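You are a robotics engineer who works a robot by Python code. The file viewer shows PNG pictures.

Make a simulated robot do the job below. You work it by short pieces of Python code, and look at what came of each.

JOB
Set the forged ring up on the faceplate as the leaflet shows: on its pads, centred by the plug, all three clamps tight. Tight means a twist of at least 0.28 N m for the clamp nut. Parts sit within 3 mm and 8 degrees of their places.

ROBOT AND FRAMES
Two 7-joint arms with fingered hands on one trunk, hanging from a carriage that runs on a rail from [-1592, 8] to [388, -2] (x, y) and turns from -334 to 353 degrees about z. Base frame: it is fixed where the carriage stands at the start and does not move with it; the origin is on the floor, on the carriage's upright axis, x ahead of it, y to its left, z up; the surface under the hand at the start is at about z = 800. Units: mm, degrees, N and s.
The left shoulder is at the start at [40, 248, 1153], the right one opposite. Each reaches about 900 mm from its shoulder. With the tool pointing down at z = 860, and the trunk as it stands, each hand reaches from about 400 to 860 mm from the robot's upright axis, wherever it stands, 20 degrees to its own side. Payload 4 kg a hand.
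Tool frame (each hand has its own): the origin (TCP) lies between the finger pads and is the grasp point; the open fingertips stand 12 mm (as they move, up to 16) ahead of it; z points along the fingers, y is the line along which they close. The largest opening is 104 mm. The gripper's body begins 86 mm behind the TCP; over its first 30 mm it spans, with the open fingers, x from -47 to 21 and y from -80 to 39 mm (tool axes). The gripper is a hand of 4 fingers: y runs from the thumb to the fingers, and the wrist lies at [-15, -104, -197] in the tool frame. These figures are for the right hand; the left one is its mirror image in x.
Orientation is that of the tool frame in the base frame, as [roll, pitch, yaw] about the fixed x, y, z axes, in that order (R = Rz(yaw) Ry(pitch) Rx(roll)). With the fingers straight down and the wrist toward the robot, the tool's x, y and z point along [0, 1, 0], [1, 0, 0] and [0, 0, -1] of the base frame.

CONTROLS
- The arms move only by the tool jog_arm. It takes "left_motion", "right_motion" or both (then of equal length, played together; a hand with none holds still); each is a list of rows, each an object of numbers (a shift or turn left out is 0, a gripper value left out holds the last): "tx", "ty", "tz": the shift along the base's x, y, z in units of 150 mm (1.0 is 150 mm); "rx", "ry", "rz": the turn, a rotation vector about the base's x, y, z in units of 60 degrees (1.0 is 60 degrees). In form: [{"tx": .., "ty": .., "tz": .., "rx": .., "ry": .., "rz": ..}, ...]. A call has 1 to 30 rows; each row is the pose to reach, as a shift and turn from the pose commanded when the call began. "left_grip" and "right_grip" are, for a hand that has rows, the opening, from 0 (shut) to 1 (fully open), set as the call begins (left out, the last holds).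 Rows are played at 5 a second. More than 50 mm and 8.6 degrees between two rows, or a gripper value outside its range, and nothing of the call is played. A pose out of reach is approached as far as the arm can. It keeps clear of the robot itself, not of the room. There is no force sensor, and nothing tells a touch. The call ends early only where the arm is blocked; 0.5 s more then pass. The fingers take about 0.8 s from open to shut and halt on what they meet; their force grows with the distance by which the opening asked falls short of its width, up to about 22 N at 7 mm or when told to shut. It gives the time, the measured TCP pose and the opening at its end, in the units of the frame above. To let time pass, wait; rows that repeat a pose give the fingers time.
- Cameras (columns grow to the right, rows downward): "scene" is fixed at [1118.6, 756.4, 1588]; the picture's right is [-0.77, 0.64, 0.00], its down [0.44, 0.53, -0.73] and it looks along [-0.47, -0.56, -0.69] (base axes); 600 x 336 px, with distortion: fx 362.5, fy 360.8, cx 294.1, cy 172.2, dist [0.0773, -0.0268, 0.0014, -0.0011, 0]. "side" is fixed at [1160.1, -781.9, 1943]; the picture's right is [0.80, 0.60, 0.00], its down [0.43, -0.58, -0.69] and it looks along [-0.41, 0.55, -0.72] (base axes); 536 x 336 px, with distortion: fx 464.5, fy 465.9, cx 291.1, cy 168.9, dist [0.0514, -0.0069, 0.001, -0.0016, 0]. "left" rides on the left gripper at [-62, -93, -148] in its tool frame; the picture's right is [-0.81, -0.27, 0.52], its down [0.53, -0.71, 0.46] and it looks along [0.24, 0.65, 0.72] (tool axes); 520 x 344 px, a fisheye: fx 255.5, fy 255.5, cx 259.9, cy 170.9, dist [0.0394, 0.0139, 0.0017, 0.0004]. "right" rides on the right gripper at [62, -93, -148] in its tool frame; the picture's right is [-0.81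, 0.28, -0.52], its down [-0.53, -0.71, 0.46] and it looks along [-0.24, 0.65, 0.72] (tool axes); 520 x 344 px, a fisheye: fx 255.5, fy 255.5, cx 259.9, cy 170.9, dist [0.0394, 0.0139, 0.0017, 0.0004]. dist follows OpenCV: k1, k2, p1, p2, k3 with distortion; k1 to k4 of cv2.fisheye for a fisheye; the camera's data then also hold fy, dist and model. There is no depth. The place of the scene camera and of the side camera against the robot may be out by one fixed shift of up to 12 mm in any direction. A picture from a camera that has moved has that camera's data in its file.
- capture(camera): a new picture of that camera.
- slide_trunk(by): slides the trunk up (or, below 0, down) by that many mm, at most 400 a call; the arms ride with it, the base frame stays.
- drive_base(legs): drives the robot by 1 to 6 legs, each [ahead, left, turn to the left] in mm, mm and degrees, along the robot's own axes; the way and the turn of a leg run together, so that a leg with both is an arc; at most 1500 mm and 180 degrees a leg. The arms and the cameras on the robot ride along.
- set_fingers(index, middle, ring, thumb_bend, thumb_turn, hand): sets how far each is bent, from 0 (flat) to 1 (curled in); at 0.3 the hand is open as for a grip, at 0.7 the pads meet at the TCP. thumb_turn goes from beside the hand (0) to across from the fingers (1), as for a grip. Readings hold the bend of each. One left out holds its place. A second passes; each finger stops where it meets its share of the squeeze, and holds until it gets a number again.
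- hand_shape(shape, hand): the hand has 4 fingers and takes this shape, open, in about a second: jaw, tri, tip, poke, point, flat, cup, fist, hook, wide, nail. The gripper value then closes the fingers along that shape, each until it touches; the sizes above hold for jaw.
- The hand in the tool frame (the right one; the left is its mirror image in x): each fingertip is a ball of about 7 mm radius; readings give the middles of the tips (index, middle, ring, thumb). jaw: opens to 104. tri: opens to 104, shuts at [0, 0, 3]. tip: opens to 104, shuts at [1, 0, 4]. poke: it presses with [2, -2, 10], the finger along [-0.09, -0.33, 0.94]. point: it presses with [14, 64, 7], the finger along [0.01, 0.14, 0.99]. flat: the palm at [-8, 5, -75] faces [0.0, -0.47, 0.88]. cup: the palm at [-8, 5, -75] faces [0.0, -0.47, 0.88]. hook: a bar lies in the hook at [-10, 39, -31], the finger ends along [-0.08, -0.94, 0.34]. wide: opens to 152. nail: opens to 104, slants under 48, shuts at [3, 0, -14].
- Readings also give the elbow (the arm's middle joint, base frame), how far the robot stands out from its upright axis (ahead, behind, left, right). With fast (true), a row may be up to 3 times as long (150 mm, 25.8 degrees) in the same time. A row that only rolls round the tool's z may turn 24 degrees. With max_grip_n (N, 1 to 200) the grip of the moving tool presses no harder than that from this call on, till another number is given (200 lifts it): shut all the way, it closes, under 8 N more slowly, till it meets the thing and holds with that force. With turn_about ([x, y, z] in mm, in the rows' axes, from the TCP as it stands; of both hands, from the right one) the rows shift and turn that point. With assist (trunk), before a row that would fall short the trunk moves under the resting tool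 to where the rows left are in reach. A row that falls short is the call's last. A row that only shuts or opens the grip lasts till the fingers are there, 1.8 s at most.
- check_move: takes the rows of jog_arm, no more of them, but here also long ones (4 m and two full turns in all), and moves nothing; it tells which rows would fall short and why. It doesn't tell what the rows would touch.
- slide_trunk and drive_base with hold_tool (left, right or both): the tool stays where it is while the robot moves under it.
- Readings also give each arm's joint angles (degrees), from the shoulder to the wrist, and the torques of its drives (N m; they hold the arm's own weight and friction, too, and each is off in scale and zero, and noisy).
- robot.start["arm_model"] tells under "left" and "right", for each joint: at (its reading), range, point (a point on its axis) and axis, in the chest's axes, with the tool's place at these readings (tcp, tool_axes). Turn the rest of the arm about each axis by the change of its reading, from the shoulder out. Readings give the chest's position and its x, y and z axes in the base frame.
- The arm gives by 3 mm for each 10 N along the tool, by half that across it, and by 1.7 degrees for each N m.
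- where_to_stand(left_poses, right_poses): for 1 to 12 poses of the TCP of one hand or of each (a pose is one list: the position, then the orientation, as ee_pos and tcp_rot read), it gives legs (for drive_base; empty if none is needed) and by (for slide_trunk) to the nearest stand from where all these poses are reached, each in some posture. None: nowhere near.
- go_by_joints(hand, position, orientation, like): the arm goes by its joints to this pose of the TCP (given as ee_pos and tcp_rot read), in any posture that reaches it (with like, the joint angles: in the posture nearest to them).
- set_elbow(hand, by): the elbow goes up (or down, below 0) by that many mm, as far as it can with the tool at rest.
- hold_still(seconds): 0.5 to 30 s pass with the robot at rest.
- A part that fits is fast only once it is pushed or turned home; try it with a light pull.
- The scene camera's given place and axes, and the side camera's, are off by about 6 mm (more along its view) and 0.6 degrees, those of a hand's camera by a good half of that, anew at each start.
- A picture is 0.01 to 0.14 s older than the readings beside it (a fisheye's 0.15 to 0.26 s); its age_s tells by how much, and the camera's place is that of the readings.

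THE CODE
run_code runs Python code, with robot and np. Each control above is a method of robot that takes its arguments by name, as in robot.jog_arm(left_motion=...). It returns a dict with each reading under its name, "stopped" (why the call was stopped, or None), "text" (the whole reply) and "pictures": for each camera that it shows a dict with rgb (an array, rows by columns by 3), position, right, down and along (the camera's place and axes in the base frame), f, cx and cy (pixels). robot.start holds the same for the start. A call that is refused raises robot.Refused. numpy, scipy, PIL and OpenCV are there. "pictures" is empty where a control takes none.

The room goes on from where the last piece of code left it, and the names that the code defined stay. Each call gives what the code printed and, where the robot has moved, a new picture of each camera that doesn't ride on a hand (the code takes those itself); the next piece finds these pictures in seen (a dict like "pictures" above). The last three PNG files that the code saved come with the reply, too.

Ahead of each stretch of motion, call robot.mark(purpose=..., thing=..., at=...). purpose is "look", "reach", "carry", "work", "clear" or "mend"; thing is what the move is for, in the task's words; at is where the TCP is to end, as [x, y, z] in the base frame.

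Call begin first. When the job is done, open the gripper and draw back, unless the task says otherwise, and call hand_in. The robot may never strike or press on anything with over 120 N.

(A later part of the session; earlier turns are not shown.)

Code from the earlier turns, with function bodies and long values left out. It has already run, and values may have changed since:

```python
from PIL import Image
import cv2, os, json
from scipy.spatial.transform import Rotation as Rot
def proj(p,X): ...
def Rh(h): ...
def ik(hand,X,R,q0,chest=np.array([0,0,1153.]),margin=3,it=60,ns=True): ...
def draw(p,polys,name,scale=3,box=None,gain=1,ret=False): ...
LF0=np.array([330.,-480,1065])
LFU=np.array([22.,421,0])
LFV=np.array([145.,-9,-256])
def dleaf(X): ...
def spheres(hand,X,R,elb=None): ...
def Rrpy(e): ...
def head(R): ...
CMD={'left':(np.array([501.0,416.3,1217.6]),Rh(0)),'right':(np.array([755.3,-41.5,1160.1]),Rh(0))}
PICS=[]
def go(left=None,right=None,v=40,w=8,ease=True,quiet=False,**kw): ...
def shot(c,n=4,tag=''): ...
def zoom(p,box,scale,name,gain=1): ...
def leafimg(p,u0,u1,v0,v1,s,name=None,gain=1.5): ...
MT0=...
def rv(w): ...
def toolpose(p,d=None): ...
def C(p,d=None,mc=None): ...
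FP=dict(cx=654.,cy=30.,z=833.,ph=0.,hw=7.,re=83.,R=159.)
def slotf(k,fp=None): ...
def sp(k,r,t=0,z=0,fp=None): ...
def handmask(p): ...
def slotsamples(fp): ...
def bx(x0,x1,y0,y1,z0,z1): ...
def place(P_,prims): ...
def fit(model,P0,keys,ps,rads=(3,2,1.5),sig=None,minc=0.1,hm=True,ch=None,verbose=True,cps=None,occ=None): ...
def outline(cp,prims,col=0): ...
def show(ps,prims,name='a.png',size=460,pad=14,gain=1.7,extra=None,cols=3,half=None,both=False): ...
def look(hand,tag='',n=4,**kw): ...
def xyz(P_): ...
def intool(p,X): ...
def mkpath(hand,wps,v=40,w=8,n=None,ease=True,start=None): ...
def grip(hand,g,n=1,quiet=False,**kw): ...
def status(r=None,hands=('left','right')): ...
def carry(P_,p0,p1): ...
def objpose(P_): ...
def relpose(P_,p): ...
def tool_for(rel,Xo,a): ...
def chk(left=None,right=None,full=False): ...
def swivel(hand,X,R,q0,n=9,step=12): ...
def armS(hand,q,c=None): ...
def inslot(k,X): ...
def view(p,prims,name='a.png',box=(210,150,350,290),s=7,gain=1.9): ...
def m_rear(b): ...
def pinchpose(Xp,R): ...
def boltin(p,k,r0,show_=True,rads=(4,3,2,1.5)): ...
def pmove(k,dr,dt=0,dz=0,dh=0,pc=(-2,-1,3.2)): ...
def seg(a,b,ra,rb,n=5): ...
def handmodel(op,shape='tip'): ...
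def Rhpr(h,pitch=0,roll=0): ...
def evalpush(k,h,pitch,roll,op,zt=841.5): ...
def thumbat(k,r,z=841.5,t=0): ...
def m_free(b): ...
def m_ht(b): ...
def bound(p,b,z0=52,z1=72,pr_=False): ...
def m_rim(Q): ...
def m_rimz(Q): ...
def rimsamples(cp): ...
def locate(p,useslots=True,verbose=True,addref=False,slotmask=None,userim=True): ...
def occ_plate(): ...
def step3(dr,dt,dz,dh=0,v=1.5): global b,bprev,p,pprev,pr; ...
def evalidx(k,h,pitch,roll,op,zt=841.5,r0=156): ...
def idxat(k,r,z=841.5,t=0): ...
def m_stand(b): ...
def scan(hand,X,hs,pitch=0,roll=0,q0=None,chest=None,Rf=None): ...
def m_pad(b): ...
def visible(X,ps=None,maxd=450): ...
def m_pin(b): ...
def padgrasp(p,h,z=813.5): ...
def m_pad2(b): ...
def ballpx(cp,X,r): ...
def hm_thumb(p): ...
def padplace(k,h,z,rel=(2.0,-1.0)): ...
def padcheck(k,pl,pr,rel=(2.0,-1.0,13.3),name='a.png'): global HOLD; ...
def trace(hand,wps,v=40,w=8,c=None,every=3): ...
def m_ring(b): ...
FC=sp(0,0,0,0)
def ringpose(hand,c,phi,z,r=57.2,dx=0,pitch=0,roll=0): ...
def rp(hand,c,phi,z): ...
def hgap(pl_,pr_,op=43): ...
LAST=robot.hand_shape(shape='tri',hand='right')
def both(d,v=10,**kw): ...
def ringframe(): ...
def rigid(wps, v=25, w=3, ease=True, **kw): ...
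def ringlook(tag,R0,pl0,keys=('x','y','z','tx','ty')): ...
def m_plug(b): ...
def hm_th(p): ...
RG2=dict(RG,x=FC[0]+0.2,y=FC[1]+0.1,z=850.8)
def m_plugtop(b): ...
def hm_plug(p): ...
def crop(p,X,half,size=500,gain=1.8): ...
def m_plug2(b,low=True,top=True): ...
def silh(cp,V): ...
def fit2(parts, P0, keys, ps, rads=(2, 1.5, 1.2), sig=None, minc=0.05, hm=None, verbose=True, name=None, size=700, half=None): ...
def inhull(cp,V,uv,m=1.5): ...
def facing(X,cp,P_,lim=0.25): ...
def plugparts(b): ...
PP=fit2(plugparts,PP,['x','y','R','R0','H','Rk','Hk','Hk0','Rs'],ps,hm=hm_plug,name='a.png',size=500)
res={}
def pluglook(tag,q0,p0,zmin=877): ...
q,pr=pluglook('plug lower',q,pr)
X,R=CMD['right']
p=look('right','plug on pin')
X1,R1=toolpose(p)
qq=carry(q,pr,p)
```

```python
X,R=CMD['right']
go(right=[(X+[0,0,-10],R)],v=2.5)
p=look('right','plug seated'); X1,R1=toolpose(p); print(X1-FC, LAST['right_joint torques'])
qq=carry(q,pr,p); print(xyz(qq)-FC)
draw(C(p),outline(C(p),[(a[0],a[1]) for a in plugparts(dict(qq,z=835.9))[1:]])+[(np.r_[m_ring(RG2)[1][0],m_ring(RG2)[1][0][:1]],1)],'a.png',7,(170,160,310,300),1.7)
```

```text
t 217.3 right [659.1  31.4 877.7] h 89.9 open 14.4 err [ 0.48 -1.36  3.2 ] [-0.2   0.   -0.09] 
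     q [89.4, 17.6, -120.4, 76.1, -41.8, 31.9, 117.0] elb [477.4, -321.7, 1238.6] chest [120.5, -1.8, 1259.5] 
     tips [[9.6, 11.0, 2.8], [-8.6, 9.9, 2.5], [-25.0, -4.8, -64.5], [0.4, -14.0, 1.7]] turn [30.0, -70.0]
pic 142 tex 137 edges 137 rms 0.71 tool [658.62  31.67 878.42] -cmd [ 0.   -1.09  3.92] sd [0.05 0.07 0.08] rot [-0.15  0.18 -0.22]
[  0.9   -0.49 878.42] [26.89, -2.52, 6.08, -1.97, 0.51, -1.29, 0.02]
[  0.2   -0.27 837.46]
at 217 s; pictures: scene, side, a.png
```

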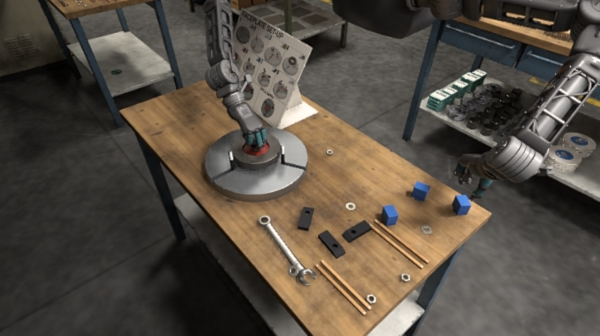

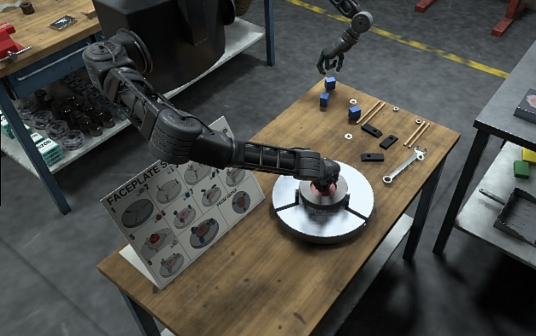

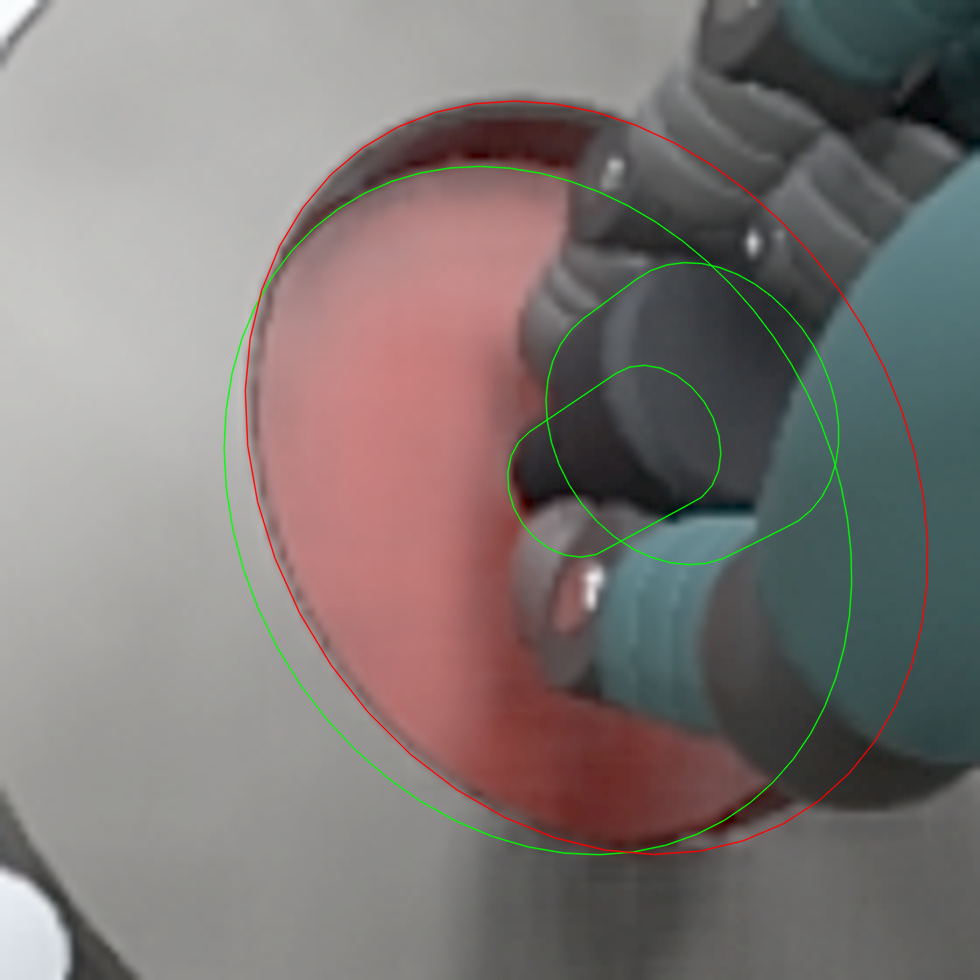

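```python
def m_blk(b):
    # local x radial (along the tenon), y tangential; z=0 is the body's underside
    B=bx(-b['L']/2,b['L']/2,-b['W']/2,b['W']/2,0,b['H']); return place(b,[(B,'hull'),(B[4:],'loop')])
BK=dict(L=28,W=36,H=40,z=806,tx=0,ty=0)
sc=shot('scene',8); sd=shot('side',8)
B={}
B[3]=dict(BK,x=342,y=547,a=-39); B[2]=dict(BK,x=383,y=446,a=14); B[1]=dict(BK,x=520,y=446,a=-29)
pl=PICS[130]
B[3]=fit(m_blk,B[3],['x','y','a','L','W','H','z'],[pl,sc,sd,PICS[117]],hm=lambda p:hm_th(p) if p['cam']=='left' else None,rads=(4,3,2,1.5),minc=0.08)
show([pl,sc,sd,PICS[117]],m_blk(B[3]),'a.png',size=380,cols=4,both=True)
zoom(pl,(130,300,200,344),12,'b.png',1.6)
```

```text
x=342.92(0.06) y=546.82(0.15) a=-37.07(0.31) L=27.64(0.13) W=37.86(0.16) H=39.08(0.43) z=806.32(0.46) n [155, 43, 32, 35] rms 0.69
at 217 s; pictures: a.png, b.png
```

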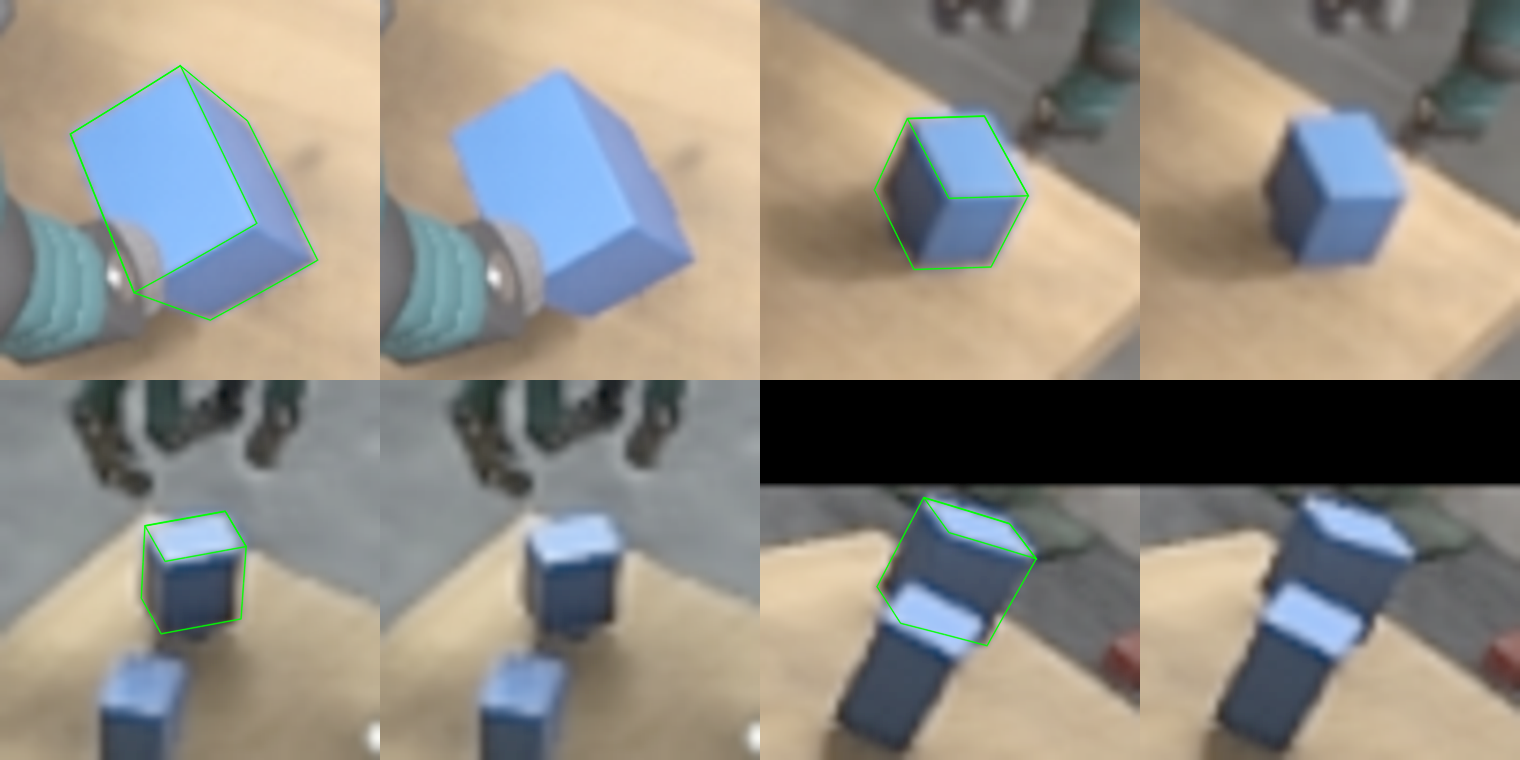

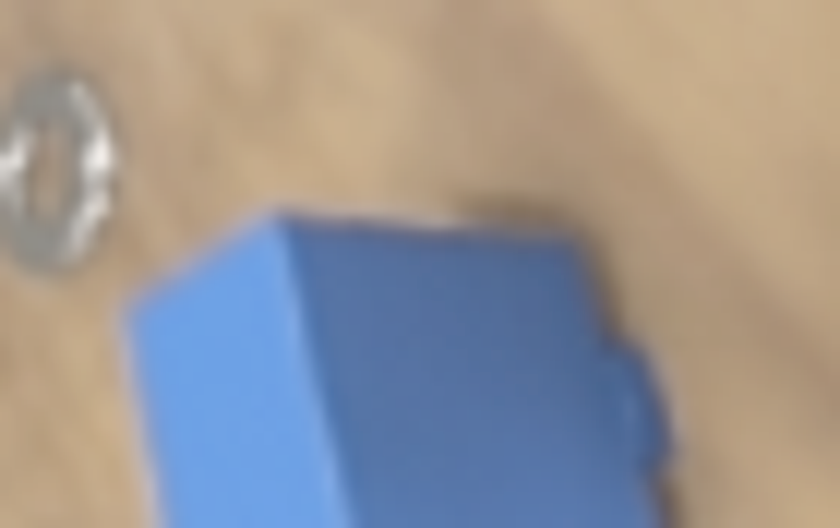

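```python
im=leafimg(C(PICS[131]),0,440,0,310,2.5,'a.png')
im=leafimg(C(PICS[12]),0,440,0,310,2.5,'b.png')
```

```text
at 217 s; pictures: a.png, b.png
```

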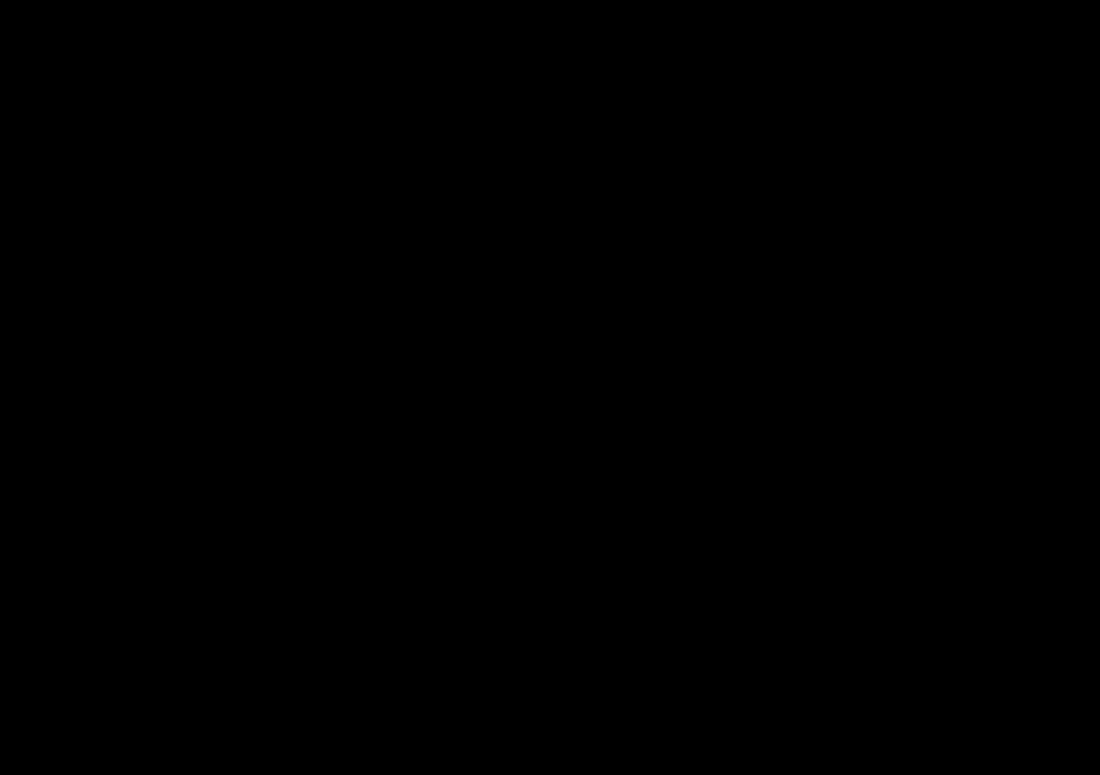

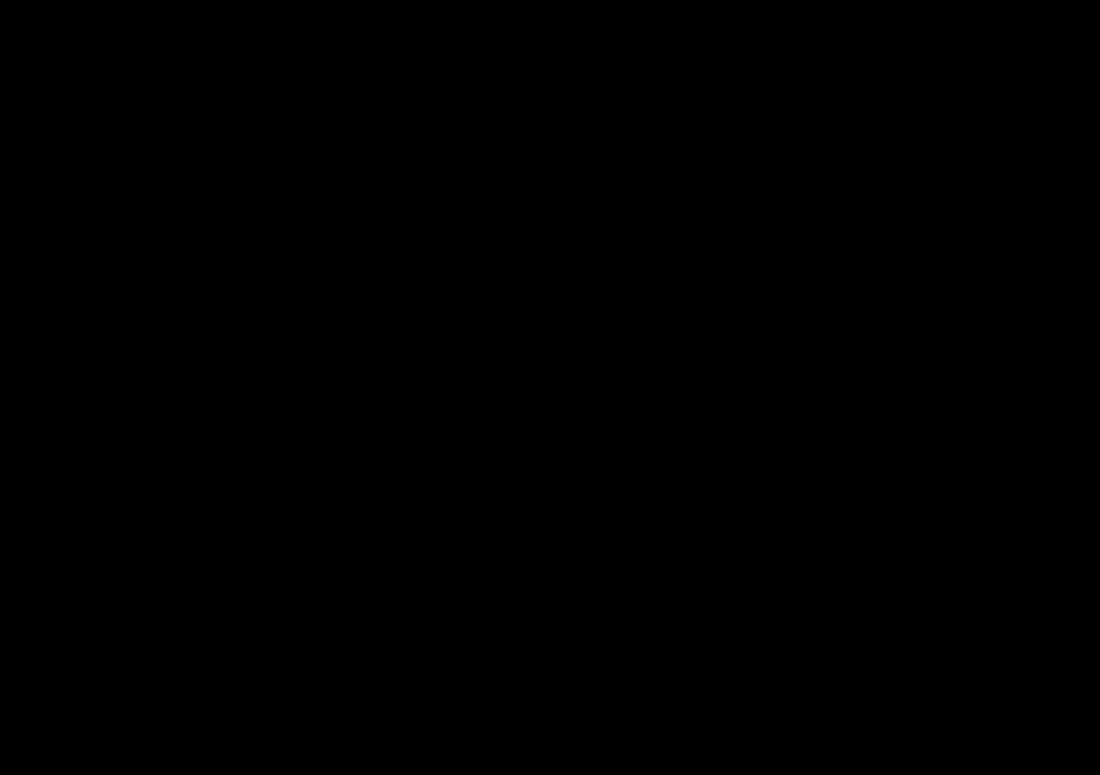

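```python
def leafres(u,v):
    out=[]
    for p in PICS:
        if p['cam'] not in MT0 or 'd' not in p: continue
        cp=C(p); X=lambda a,b:LF0+a*LFU/1400+b*LFV/1000
        Q=np.array([X(u,v),X(u+10,v),X(u,v+10),X(u-120,v-100),X(u+120,v+100),X(u-120,v+100),X(u+120,v-100)])
        if ((Q-cp['position'])@cp['along']).min()<0: continue
        uv=proj(cp,Q)
        if (uv<2).any() or (uv[:,0]>518).any() or (uv[:,1]>342).any(): continue
        if handmask(p)[uv[:,1].astype(int),uv[:,0].astype(int)].any(): continue
        s=np.linalg.svd(np.array([uv[1]-uv[0],uv[2]-uv[0]]))[1]; out.append((round(s[1],2),round(s[0],2),p['id']))
    return sorted(out)[::-1][:8]
print(leafres(700,850)); print(leafres(1180,860))
i1=leafres(700,850)[0][2]; i2=leafres(1180,860)[0][2]
leafimg(C(PICS[i1]),450,950,680,1000,2.6,'a.png',gain=1.7); leafimg(C(PICS[i2]),980,1380,690,1000,3,'b.png',gain=1.7)
```

```text
[(np.float64(4.89), np.float64(5.04), 12), (np.float64(4.87), np.float64(5.02), 16), (np.float64(2.2), np.float64(2.46), 11), (np.float64(1.63), np.float64(2.85), 132), (np.float64(1.59), np.float64(2.75), 133), (np.float64(1.55), np.float64(2.66), 131), (np.float64(0.6), np.float64(1.5), 106), (np.float64(0.6), np.float64(1.49), 104)]
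[(np.float64(2.96), np.float64(4.69), 35), (np.float64(2.64), np.float64(4.5), 33), (np.float64(2.51), np.float64(4.42), 31), (np.float64(2.42), np.float64(4.38), 29), (np.float64(2.0), np.float64(3.9), 27), (np.float64(1.04), np.float64(1.96), 106), (np.float64(1.03), np.float64(1.94), 104), (np.float64(0.96), np.float64(2.15), 120)]
at 217 s; pictures: a.png, b.png
```

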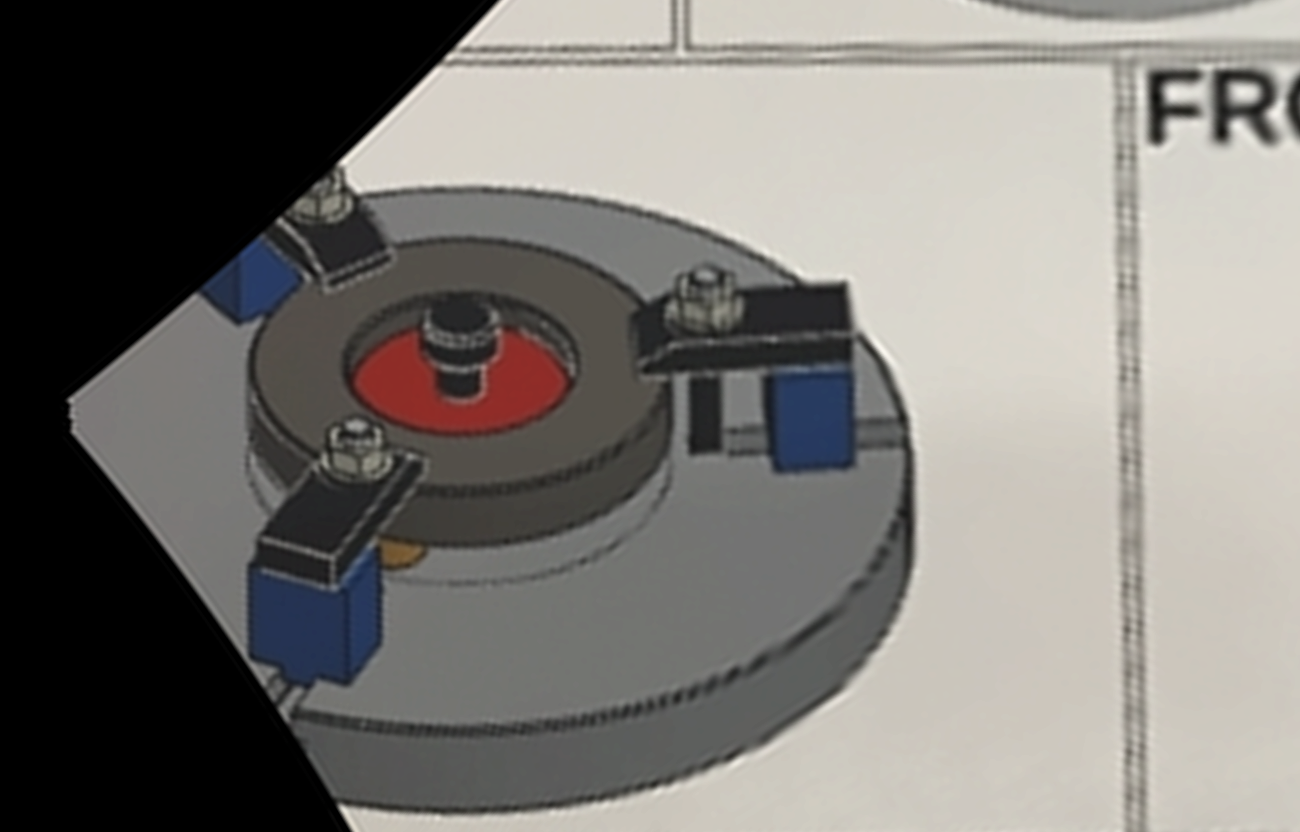

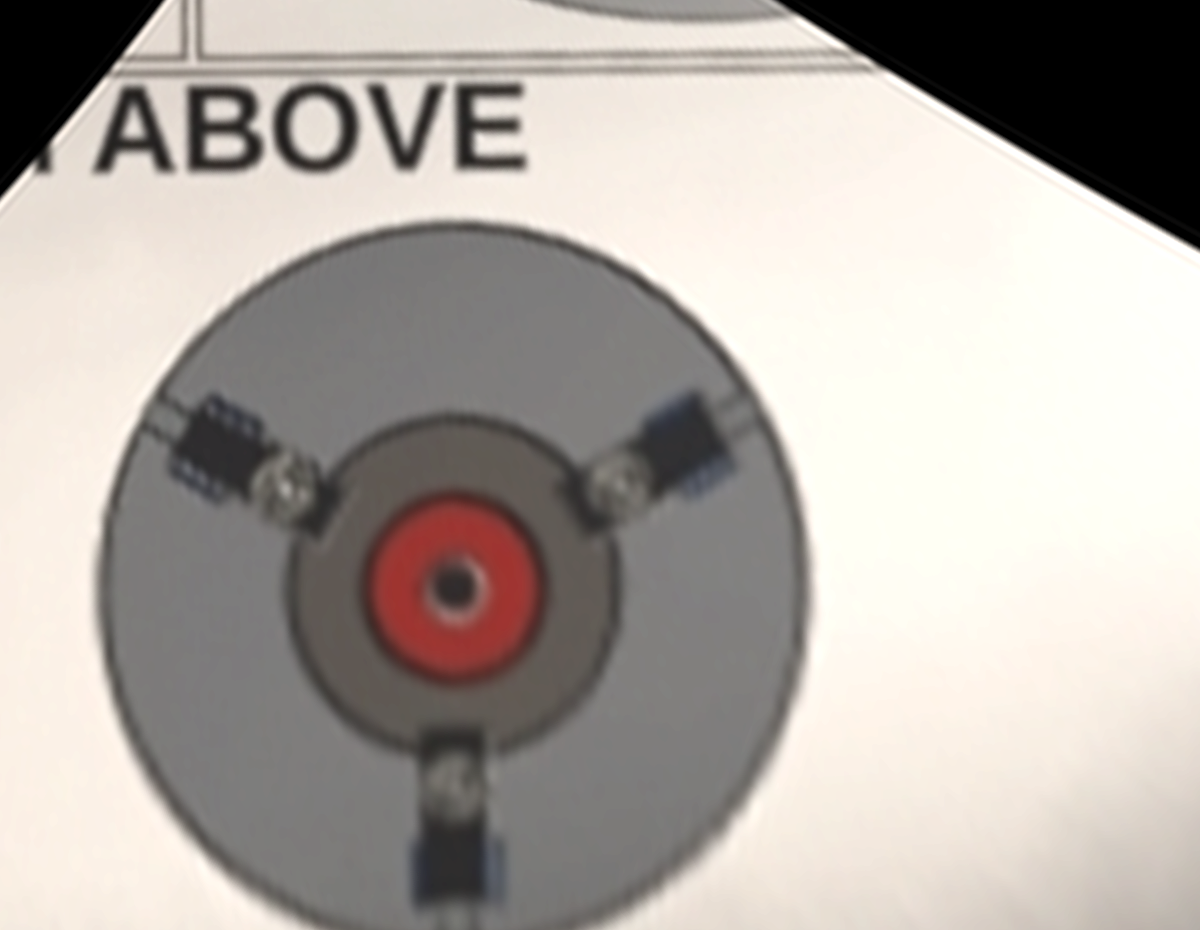

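```python
OBS=(np.array([735,-138,898.]),Rrpy([137,24,175.5]))
XR,RR=CMD['right']
def blkgrasp(b,h,dz=0):
    hh=b['a']+90; hh+=180*np.round((h-hh)/180); return (np.array([b['x'],b['y'],839.5+dz]),Rh(hh))
G=blkgrasp(B[3],-129); print(G[0],head(G[1]))
robot.mark(purpose='clear',thing='red plug',at=[float(v) for v in OBS[0]])
go(right=[(XR+[0,0,2.5],RR)],right_grip=0.40,ease=False,quiet=True); grip('right',0.40,quiet=True)
wr=[(XR+[0,0,30],RR,14),(XR+[3,-8,62],RR,25),((700,-70,938),Rot.from_matrix([RR,OBS[1]]).mean().as_matrix()),OBS]
trace('right',wr,every=2)
go(right=wr[:1],ease=False,quiet=True)
robot.mark(purpose='reach',thing='first blue block (right hand draws back to the side)',at=[float(v) for v in G[0]])
go(right=wr[1:],left=[(G[0]+[0,0,25],G[1]),G],left_grip=0.52,v=30)
pl=look('left','B3 around'); pr=look('right','obs')
B[3]=fit(m_blk,B[3],['x','y','a','L','W','H','z'],[pl,PICS[130]],hm=hm_th,rads=(3,2,1.5),minc=0.08,sig=dict(z=0.5,H=0.5))
print(intool(pl,xyz(B[3])),head(toolpose(pl)[1])-B[3]['a'])
view(pl,m_blk(B[3]),'a.png',box=(210,150,370,310),s=6,gain=1.5)
draw(C(pr),outline(C(pr),[(a[0],a[1]) for a in plugparts(dict(PP,x=FC[0],y=FC[1],z=835.9))[1:3]]+m_ring(RG2)),'b.png',6,(90,70,260,240),1.6)
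```

```text
[342.92 546.82 839.5 ] -127.06984370924802
0 True [659.  33. 891.] h 90 [  91.   18. -120.   78.  -42.   32.  118.] elb [ 478. -325. 1249.] leaf arm 136 hand 169
2 True [661.  27. 929.] h 90 [  96.   20. -120.   81.  -41.   34.  120.] elb [ 475. -335. 1274.] leaf arm 148 hand 190
4 True [685. -32. 937.] h 92 [  86.   35. -109.   84.  -38.   34.   99.] elb [ 443. -411. 1231.] leaf arm 99 hand 191
6 True [710. -90. 926.] h 98 [ 69.  43. -91.  77. -27.  43.  70.] elb [ 402. -447. 1167.] leaf arm 21 hand 181
8 True [ 735. -138.  898.] h 106 [ 56.  39. -78.  58. -16.  60.  45.] elb [ 390. -429. 1112.] leaf arm -25 hand 165
t 222.7 left [341.4 546.4 839.8] h -127.3 open 52.7 err [-1.52 -0.42  0.3 ] [ 0.08 -0.06 -0.23] 
     q [55.2, 97.3, -95.4, 94.5, 119.4, -77.6, -143.7] elb [149.5, 570.8, 1263.1] chest [121.2, -0.0, 1259.6] 
     tips [[-8.8, 33.6, 4.3], [7.1, 33.6, 4.2], [25.0, -6.3, -55.5], [0.3, -35.8, 3.7]] turn [60.0, -160.0]
t 222.7 right [ 734.4 -139.3  898.4] h 106.2 open 40.7 err [-0.6 -1.3  0.4] [ 0.19  0.09 -0.02] 
     q [55.7, 38.7, -77.7, 57.8, -15.7, 60.5, 45.4] elb [386.3, -425.8, 1110.7] chest [121.2, -0.0, 1259.6] 
     tips [[9.0, 28.3, 4.0], [-8.4, 27.3, 3.3], [-24.6, -6.7, -55.6], [-0.1, -29.6, 2.9]] turn [270.0, -220.0]
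pic 145 tex 22 edges 0 rms 0.54 tool [341.68 547.18 839.98] -cmd [-1.24  0.35  0.48] sd [0.16 0.28 0.24] rot [ 0.09  0.01 -0.17]
pic 146 tex 33 edges 162 rms 0.86 tool [ 734.09 -137.91  898.55] -cmd [-0.91  0.09  0.55] sd [0.16 0.14 0.06] rot [0.16 0.09 0.06]
x=342.93(0.06) y=546.78(0.27) a=-36.92(0.21) L=27.64(0.12) W=37.86(0.14) H=38.97(0.25) z=806.33(0.52) n [123, 156] rms 0.64
[ 1.26 -0.4  33.65] -90.32593786448075
at 223 s; pictures: scene, side, a.png, b.png
```

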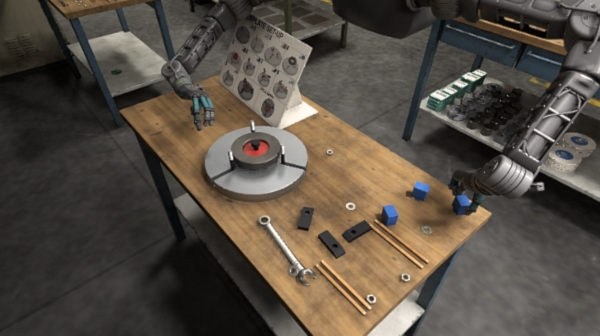

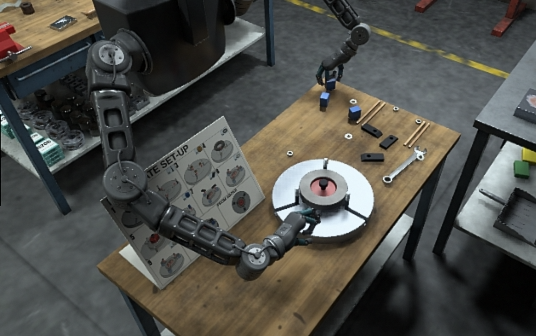

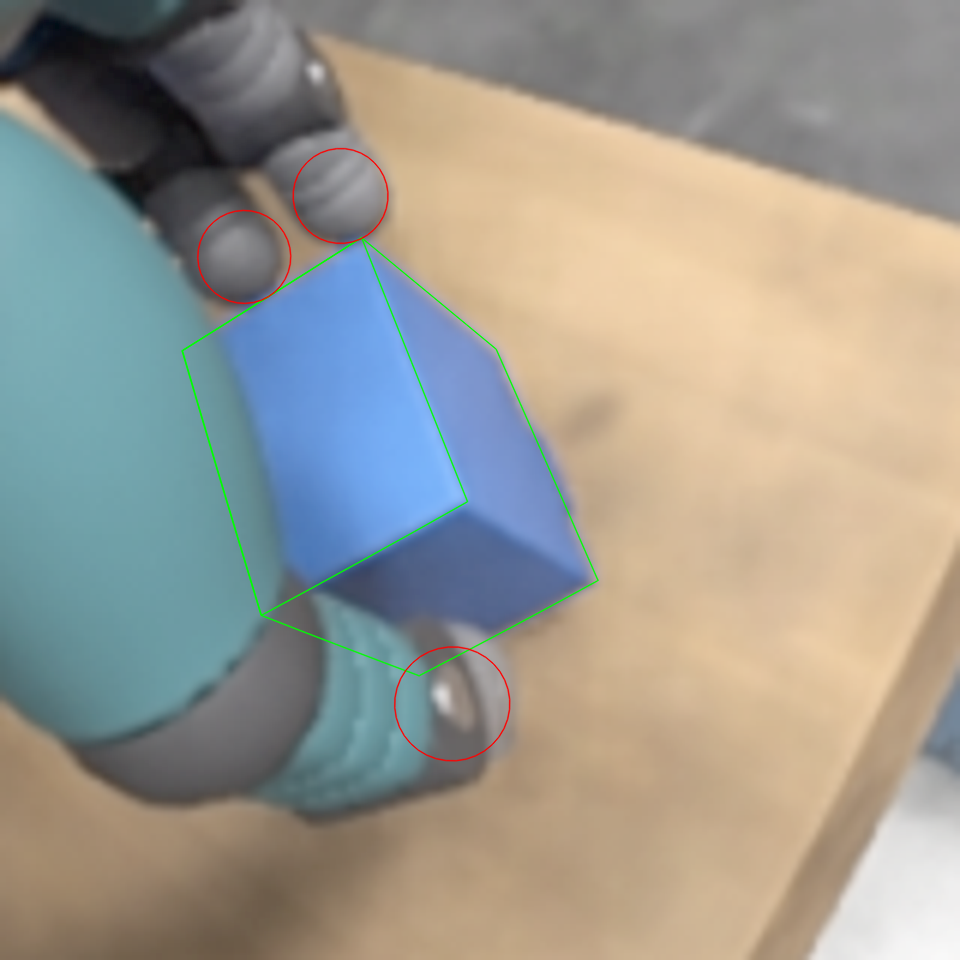

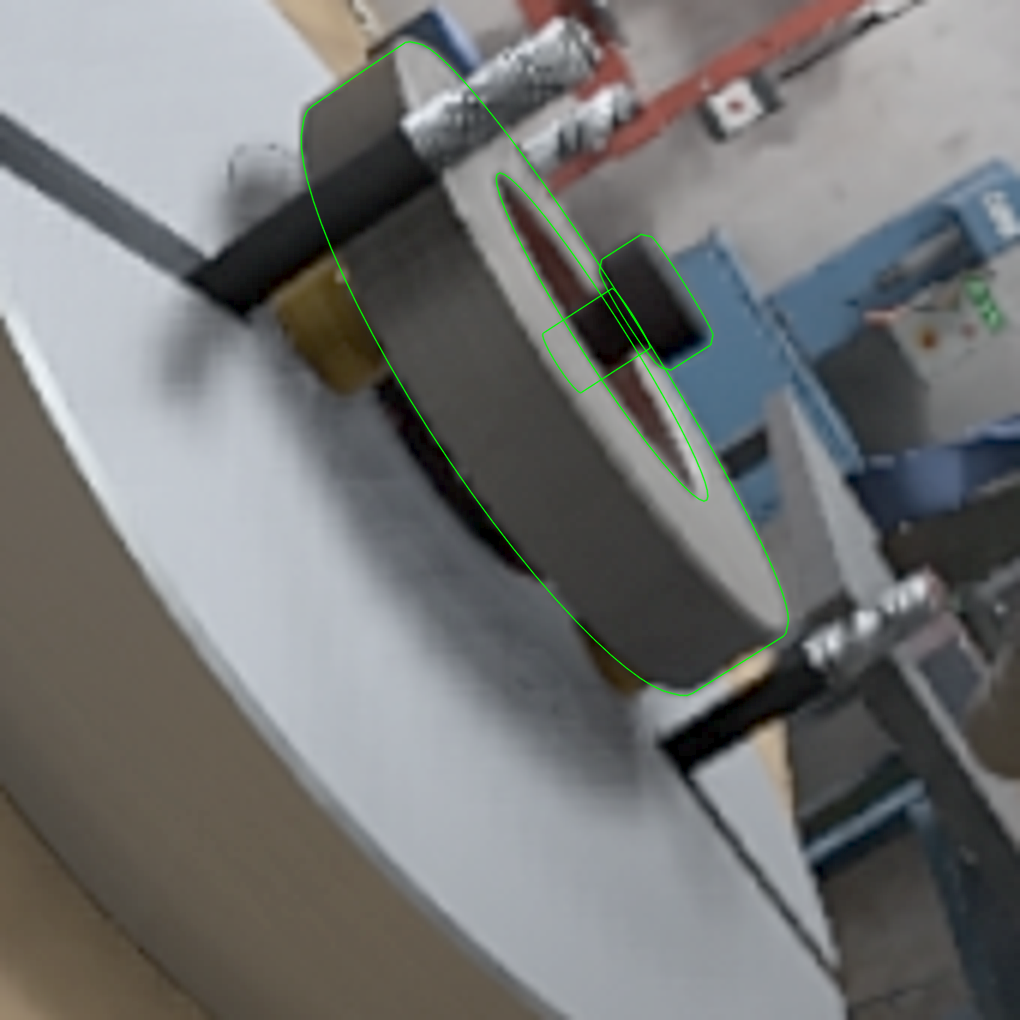

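```python
sc2=shot('scene',8); sd2=shot('side',8)
def pair(a,b,box,s):
    return np.hstack([cv2.resize(np.clip(255*(p['rgb'][box[1]:box[3],box[0]:box[2]]/255.)**(1/1.5),0,255).astype(np.uint8),None,fx=s,fy=s,interpolation=cv2.INTER_CUBIC) for p in (a,b)])
Image.fromarray(pair(sd,sd2,(80,100,280,300),3.8)).save('a.png')
Image.fromarray(pair(sc,sc2,(170,0,330,140),4.7)).save('b.png')
def shiftof(a,b,box):
    A=cv2.cvtColor(a['rgb'].astype(np.uint8),cv2.COLOR_RGB2GRAY)[box[1]:box[3],box[0]:box[2]].astype(np.float32); B_=cv2.cvtColor(b['rgb'].astype(np.uint8),cv2.COLOR_RGB2GRAY)[box[1]:box[3],box[0]:box[2]].astype(np.float32)
    w=np.eye(2,3,dtype=np.float32); cc,w=cv2.findTransformECC(A,B_,w,cv2.MOTION_TRANSLATION); return round(cc,3),w[:,2].round(2)
print(shiftof(sd,sd2,(205,118,240,160)),shiftof(sc,sc2,(275,30,315,80)),shiftof(sc,sc2,(270,90,320,128)))
print(LAST['right_joint torques'])
swivel('right',*CMD['right'],np.array(LAST['right_joint angles']),n=14)
```

```text
(0.356, array([-0.34,  1.21], dtype=float32)) (0.999, array([-0.01, -0.  ], dtype=float32)) (0.999, array([-0.  ,  0.02], dtype=float32))
[26.51, 4.57, 5.58, 1.95, 0.96, 0.27, 0.13]
([354.0, -364.0, 1024.0], [34.0, 23.0, -23.0, 58.0, -67.0, 75.0, 63.0], -50)
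([357.0, -379.0, 1034.0], [36.0, 27.0, -30.0, 58.0, -60.0, 72.0, 62.0], -51)
([361.0, -393.0, 1046.0], [38.0, 30.0, -38.0, 58.0, -52.0, 69.0, 60.0], -47)
([365.0, -404.0, 1059.0], [41.0, 32.0, -46.0, 58.0, -45.0, 67.0, 57.0], -54)
([371.0, -413.0, 1072.0], [44.0, 35.0, -54.0, 58.0, -38.0, 65.0, 55.0], -56)
([377.0, -420.0, 1085.0], [48.0, 37.0, -62.0, 58.0, -30.0, 63.0, 52.0], -46)
([383.0, -425.0, 1099.0], [52.0, 38.0, -70.0, 58.0, -23.0, 61.0, 49.0], -36)
([389.0, -428.0, 1112.0], [56.0, 39.0, -78.0, 58.0, -16.0, 60.0, 45.0], -24)
([396.0, -430.0, 1125.0], [60.0, 39.0, -86.0, 58.0, -9.0, 60.0, 42.0], -12)
([403.0, -430.0, 1138.0], [64.0, 39.0, -94.0, 58.0, -1.0, 60.0, 39.0], 0)
([410.0, -428.0, 1151.0], [68.0, 39.0, -102.0, 58.0, 6.0, 60.0, 35.0], 13)
([418.0, -425.0, 1164.0], [72.0, 38.0, -110.0, 58.0, 13.0, 60.0, 32.0], 28)
([425.0, -420.0, 1177.0], [75.0, 37.0, -117.0, 58.0, 21.0, 61.0, 29.0], 43)
([433.0, -413.0, 1189.0], [79.0, 35.0, -125.0, 58.0, 28.0, 62.0, 25.0], 60)
([441.0, -405.0, 1200.0], [82.0, 33.0, -133.0, 58.0, 35.0, 64.0, 22.0], 76)
at 223 s; pictures: a.png, b.png
```

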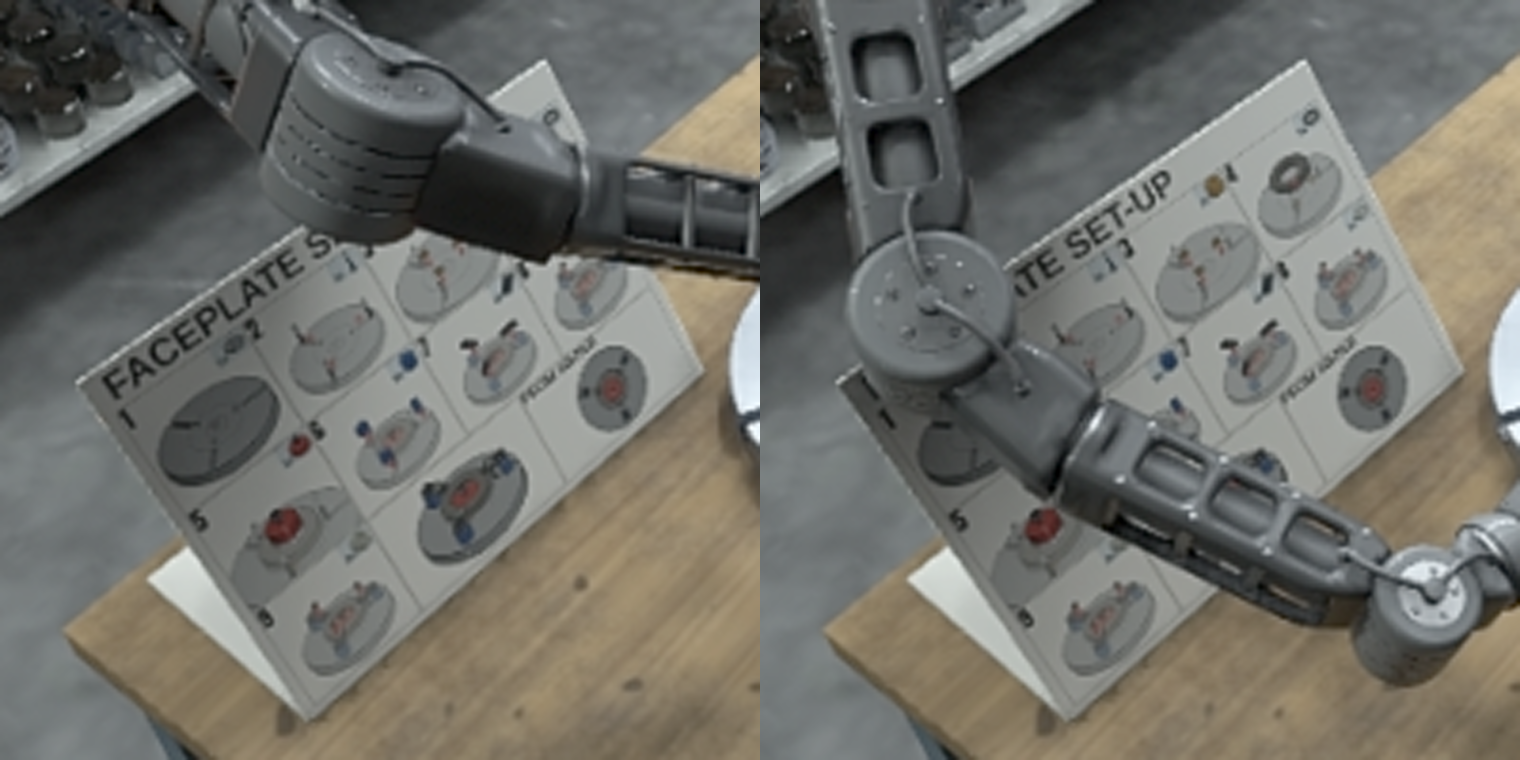

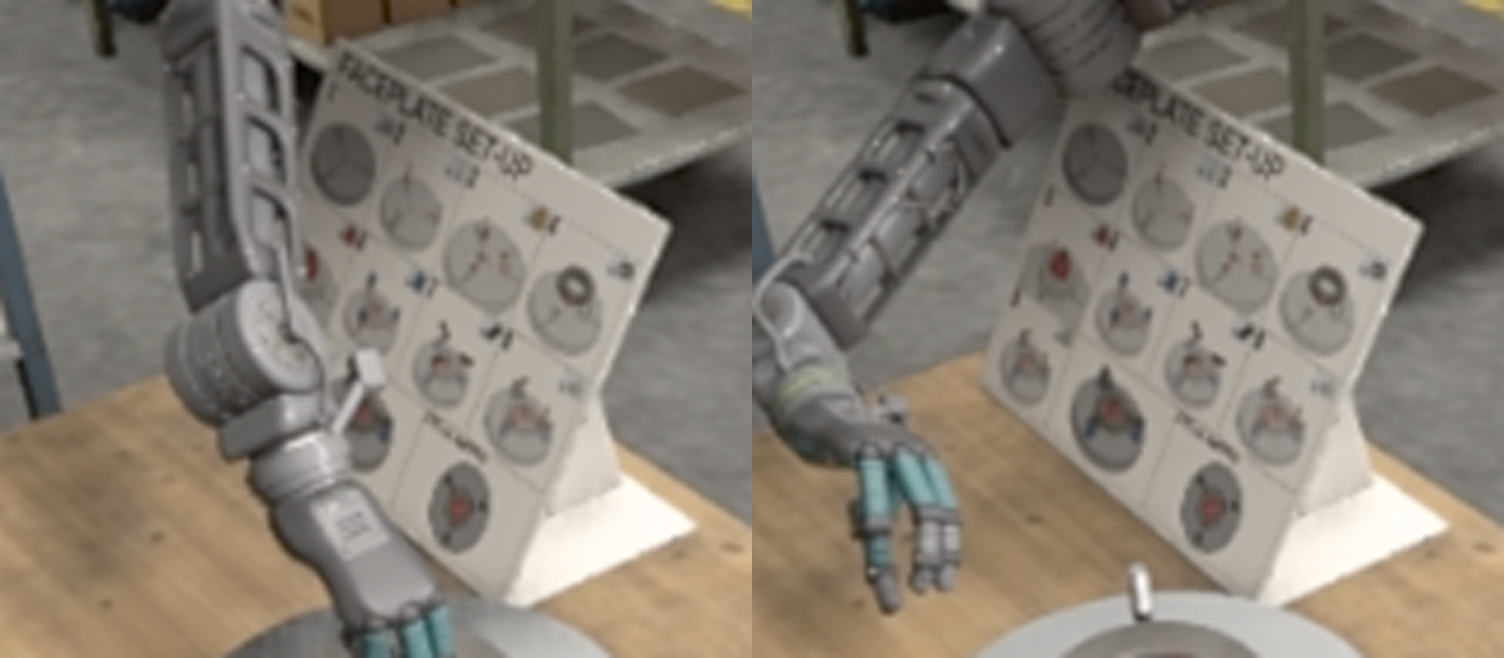

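```python
robot.mark(purpose='clear',thing='right elbow away from the leaflet',at=[float(v) for v in OBS[0]])
LAST=robot.set_elbow(hand='right',by=90); status(hands=['right'])
robot.mark(purpose='reach',thing='first blue block',at=[float(v) for v in G[0]])
grip('left',0,max_grip_n=10)
plg=look('left','B3 gripped')
BK.update(L=27.7,W=37.8,H=39.6,z=805.7)
bg=fit(m_blk,dict(B[3],**{k:BK[k] for k in 'LWHz'}),['x','y','a','tx','ty'],[plg],hm=hm_th,rads=(3,2,1.5),minc=0.08,sig=dict(tx=1,ty=1))
print(intool(plg,xyz(bg)),head(toolpose(plg)[1])-bg['a'])
view(plg,m_blk(bg),'a.png',box=(210,150,370,310),s=6,gain=1.5)
```

```text
t 224.5 right [ 734.8 -137.6  898.2] h 106.3 open 40.7 err [-0.2  0.4  0.2] [0.19 0.09 0.08] 
     q [81.1, 32.9, -131.3, 57.3, 34.1, 63.9, 22.9] elb [435.7, -403.7, 1196.1] chest [120.6, -1.4, 1263.0] 
     tips [[9.0, 28.3, 4.0], [-8.4, 27.3, 3.3], [-24.6, -6.7, -55.6], [-0.1, -29.6, 2.9]] turn None
t 225.9 left [341.2 546.5 839.7] h -127.3 open 33.9 err [-1.72 -0.32  0.2 ] [ 0.08 -0.06 -0.23] 
     q [55.0, 96.9, -95.7, 94.1, 119.4, -77.2, -143.9] elb [149.5, 572.6, 1262.6] chest [120.4, -1.5, 1262.9] 
     tips [[-9.1, 22.9, 4.3], [9.1, 23.9, 4.2], [24.5, -7.4, -57.6], [-0.7, -24.1, 2.8]] turn [60.0, -160.0]
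pic 149 tex 24 edges 0 rms 0.54 tool [341.4  546.81 840.03] -cmd [-1.52 -0.01  0.53] sd [0.2  0.3  0.29] rot [ 0.08  0.01 -0.18]
x=343.37(0.12) y=546.58(0.15) a=-37.00(0.29) tx=-0.85(0.27) ty=0.08(0.24) n [107] rms 0.70
[ 1.74 -0.97 34.33] -90.25279733460494
at 226 s; pictures: scene, side, a.png
```

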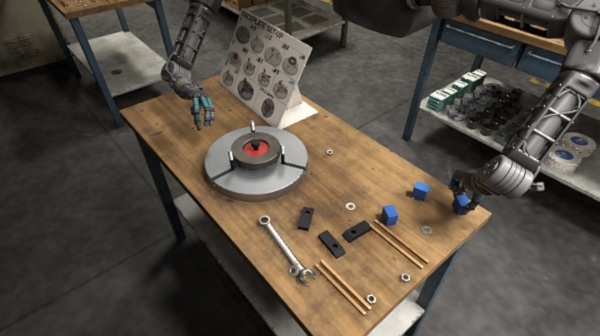

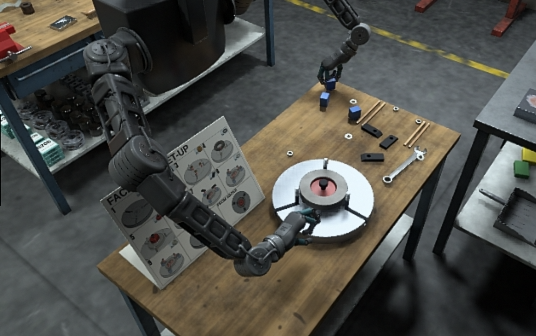

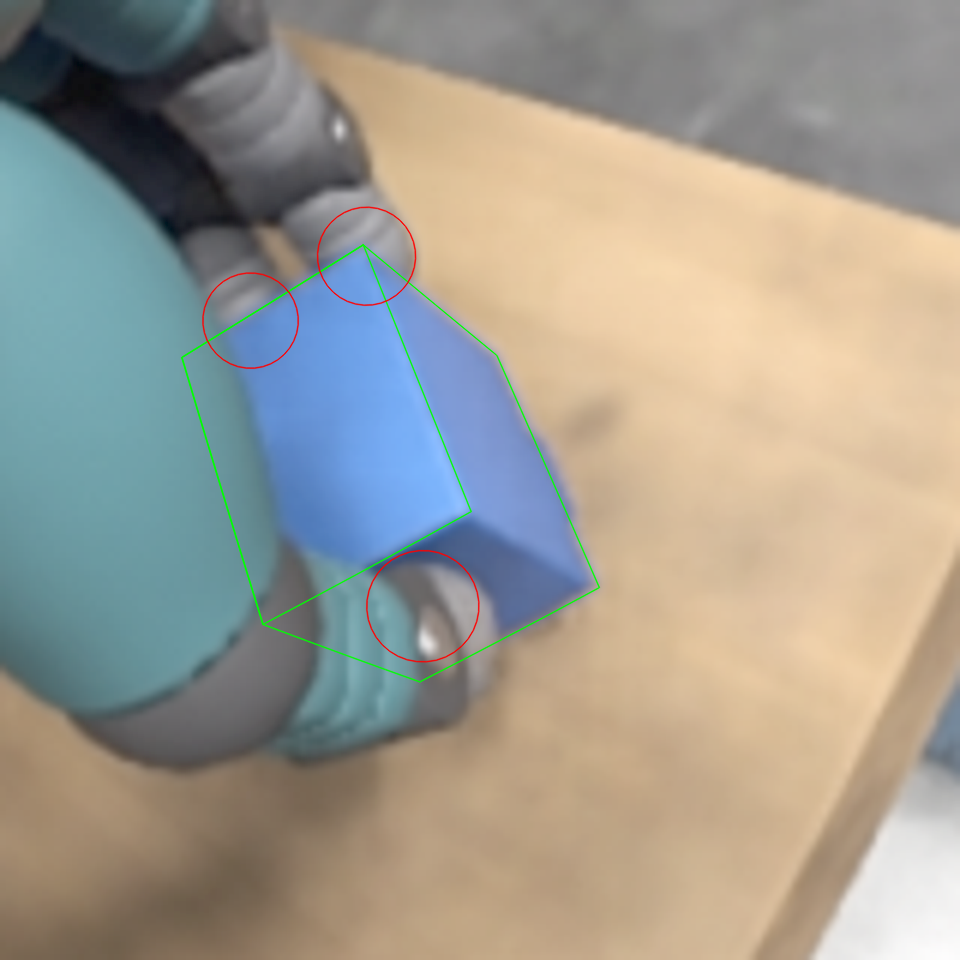

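```python
def safe(hand,wps,lim=30):
    q=np.array(LAST[hand+'_joint angles']); c=np.array(LAST['chest position']); worst=999
    for X,R in mkpath(hand,wps,30,6,ease=False):
        q,ok=ik(hand,X,R,q,c,ns=False); S,r=armS(hand,q,c); P_,rr=spheres(hand,X,R)
        worst=min(worst,(dleaf(S)-r).min(),(dleaf(P_)-rr).min())
    t=chk(**{hand:[w[:2] for w in wps]})
    assert t.strip()=='every row is in reach',t
    assert worst>lim,worst
    return worst
def slotang(k): return np.degrees(np.arctan2(slotf(k)[1][1],slotf(k)[1][0]))
def blkplace(k,rel,dz,h,r=124.3):
    a=slotang(k); X,R=tool_for(rel,sp(k,r,0,835.9+dz),a)
    if abs((head(R)-h+180)%360-180)>90: X,R=tool_for(rel,sp(k,r,0,835.9+dz),a+180)
    return X,R
rel=relpose(dict(bg,tx=0,ty=0),plg)
T=blkplace(0,rel,11,-90); print(T[0],head(T[1]))
X,R=CMD['left']
wp=[(X+[0,0,25],R,15),(X+[30,-20,65],R),((600,330,915),-108),((780,130,908),-93),(T[0]+[2,20,15],T[1],25),(*T,12)]
print(safe('left',wp))
robot.mark(purpose='carry',thing='first blue block into slot 0',at=[float(v) for v in T[0]-[0,0,11]])
go(left=wp,v=42)
def m_blk2(b):
    B_=bx(-b['L']/2,b['L']/2,-b['W']/2,b['W']/2,0,b['H']); T_=bx(-b['Lt']/2,b['Lt']/2,-b['Wt']/2,b['Wt']/2,-b['Ht'],0)
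    return place(b,[(B_,'hull'),(B_[4:],'loop'),(T_,'hull')])
def hm_hold(p):
    if p['cam']=='left': return hm_th(p)
    m=handmask(p); cp=C(p); X,R=HOLDP
    for s in HOLDS: cv2.fillPoly(m,[ballpx(cp,X+R@s[:3],s[3]+0.7)],1) if np.linalg.norm(X+R@s[:3]-cp['position'])<np.linalg.norm(X-cp['position'])+8 else None
    return m
def sethold(pl):
    global HOLDP,HOLDS
    HOLDP=toolpose(pl); t=pl['tips']; S=[]
    for i in (0,1): S+=seg(t[i],t[i]+[0,8,-12],7,8)+seg(t[i]+[0,8,-12],(t[i][0],22+t[i][1]*.65,-28),8,9)
    S+=seg(t[3],t[3]+[0,-8,-18],7,9.5)
    HOLDS=np.array(S)
BK.update(Lt=27,Wt=12.6,Ht=5.7)
def blkcheck(k,b0,p0,tag,keys=('x','y','z','a','tx','ty')):
    pl=look('left',tag); pr=look('right',tag); sethold(pl)
    b=dict(carry(b0,p0,pl),**{k_:BK[k_] for k_ in ('Lt','Wt','Ht')})
    b=fit(m_blk2,b,list(keys),[pl,pr],hm=hm_hold,rads=(3,2,1.5),minc=0.08,sig=dict(tx=1.5,ty=1.5,z=1))
    o,Ro=objpose(b); print('tenon',inslot(k,o+Ro@[0,0,-5]),'yaw',(b['a']-slotang(k)+90)%180-90,'in tool',intool(pl,o))
    X_,T_=slotsamples(FP)
    show([pl,pr],m_blk2(b),'a.png',both=True,cols=2); return b,pl,pr
b,pl,pr=blkcheck(0,bg,plg,'B3 over slot')
```

```text
[780.3   30.56 881.23] -90.53464543408872
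259.57736064342606
t 232.1 left [780.6  31.4 881.3] h -90.7 open 32.2 err [0.3  0.84 0.07] [-0.06  0.04 -0.17] 
     q [72.0, 3.7, -82.5, 25.8, 114.2, -66.4, -80.6] elb [471.4, 236.3, 1167.0] chest [120.7, -1.2, 1264.6] 
     tips [[-9.5, 21.6, 3.7], [8.7, 22.4, 4.2], [25.1, -4.2, -66.2], [-0.7, -24.1, 2.8]] turn [0.0, -40.0]
pic 150 tex 37 edges 98 rms 0.66 tool [779.81  31.27 881.2 ] -cmd [-0.5   0.72 -0.03] sd [0.11 0.1  0.13] rot [-0.12  0.2  -0.17]
pic 151 tex 25 edges 158 rms 0.83 tool [ 733.66 -137.19  898.57] -cmd [-1.34  0.81  0.57] sd [0.15 0.17 0.08] rot [0.09 0.15 0.08]
x=780.58(0.12) y=32.44(0.20) z=847.24(0.18) a=-0.89(0.36) tx=-1.92(0.50) ty=1.32(0.23) n [89, 44] rms 0.85
tenon [122.74   0.72 842.24] yaw -0.6032362565815816 in tool [ 0.91 -1.22 33.96]
at 232 s; pictures: scene, side, a.png
```

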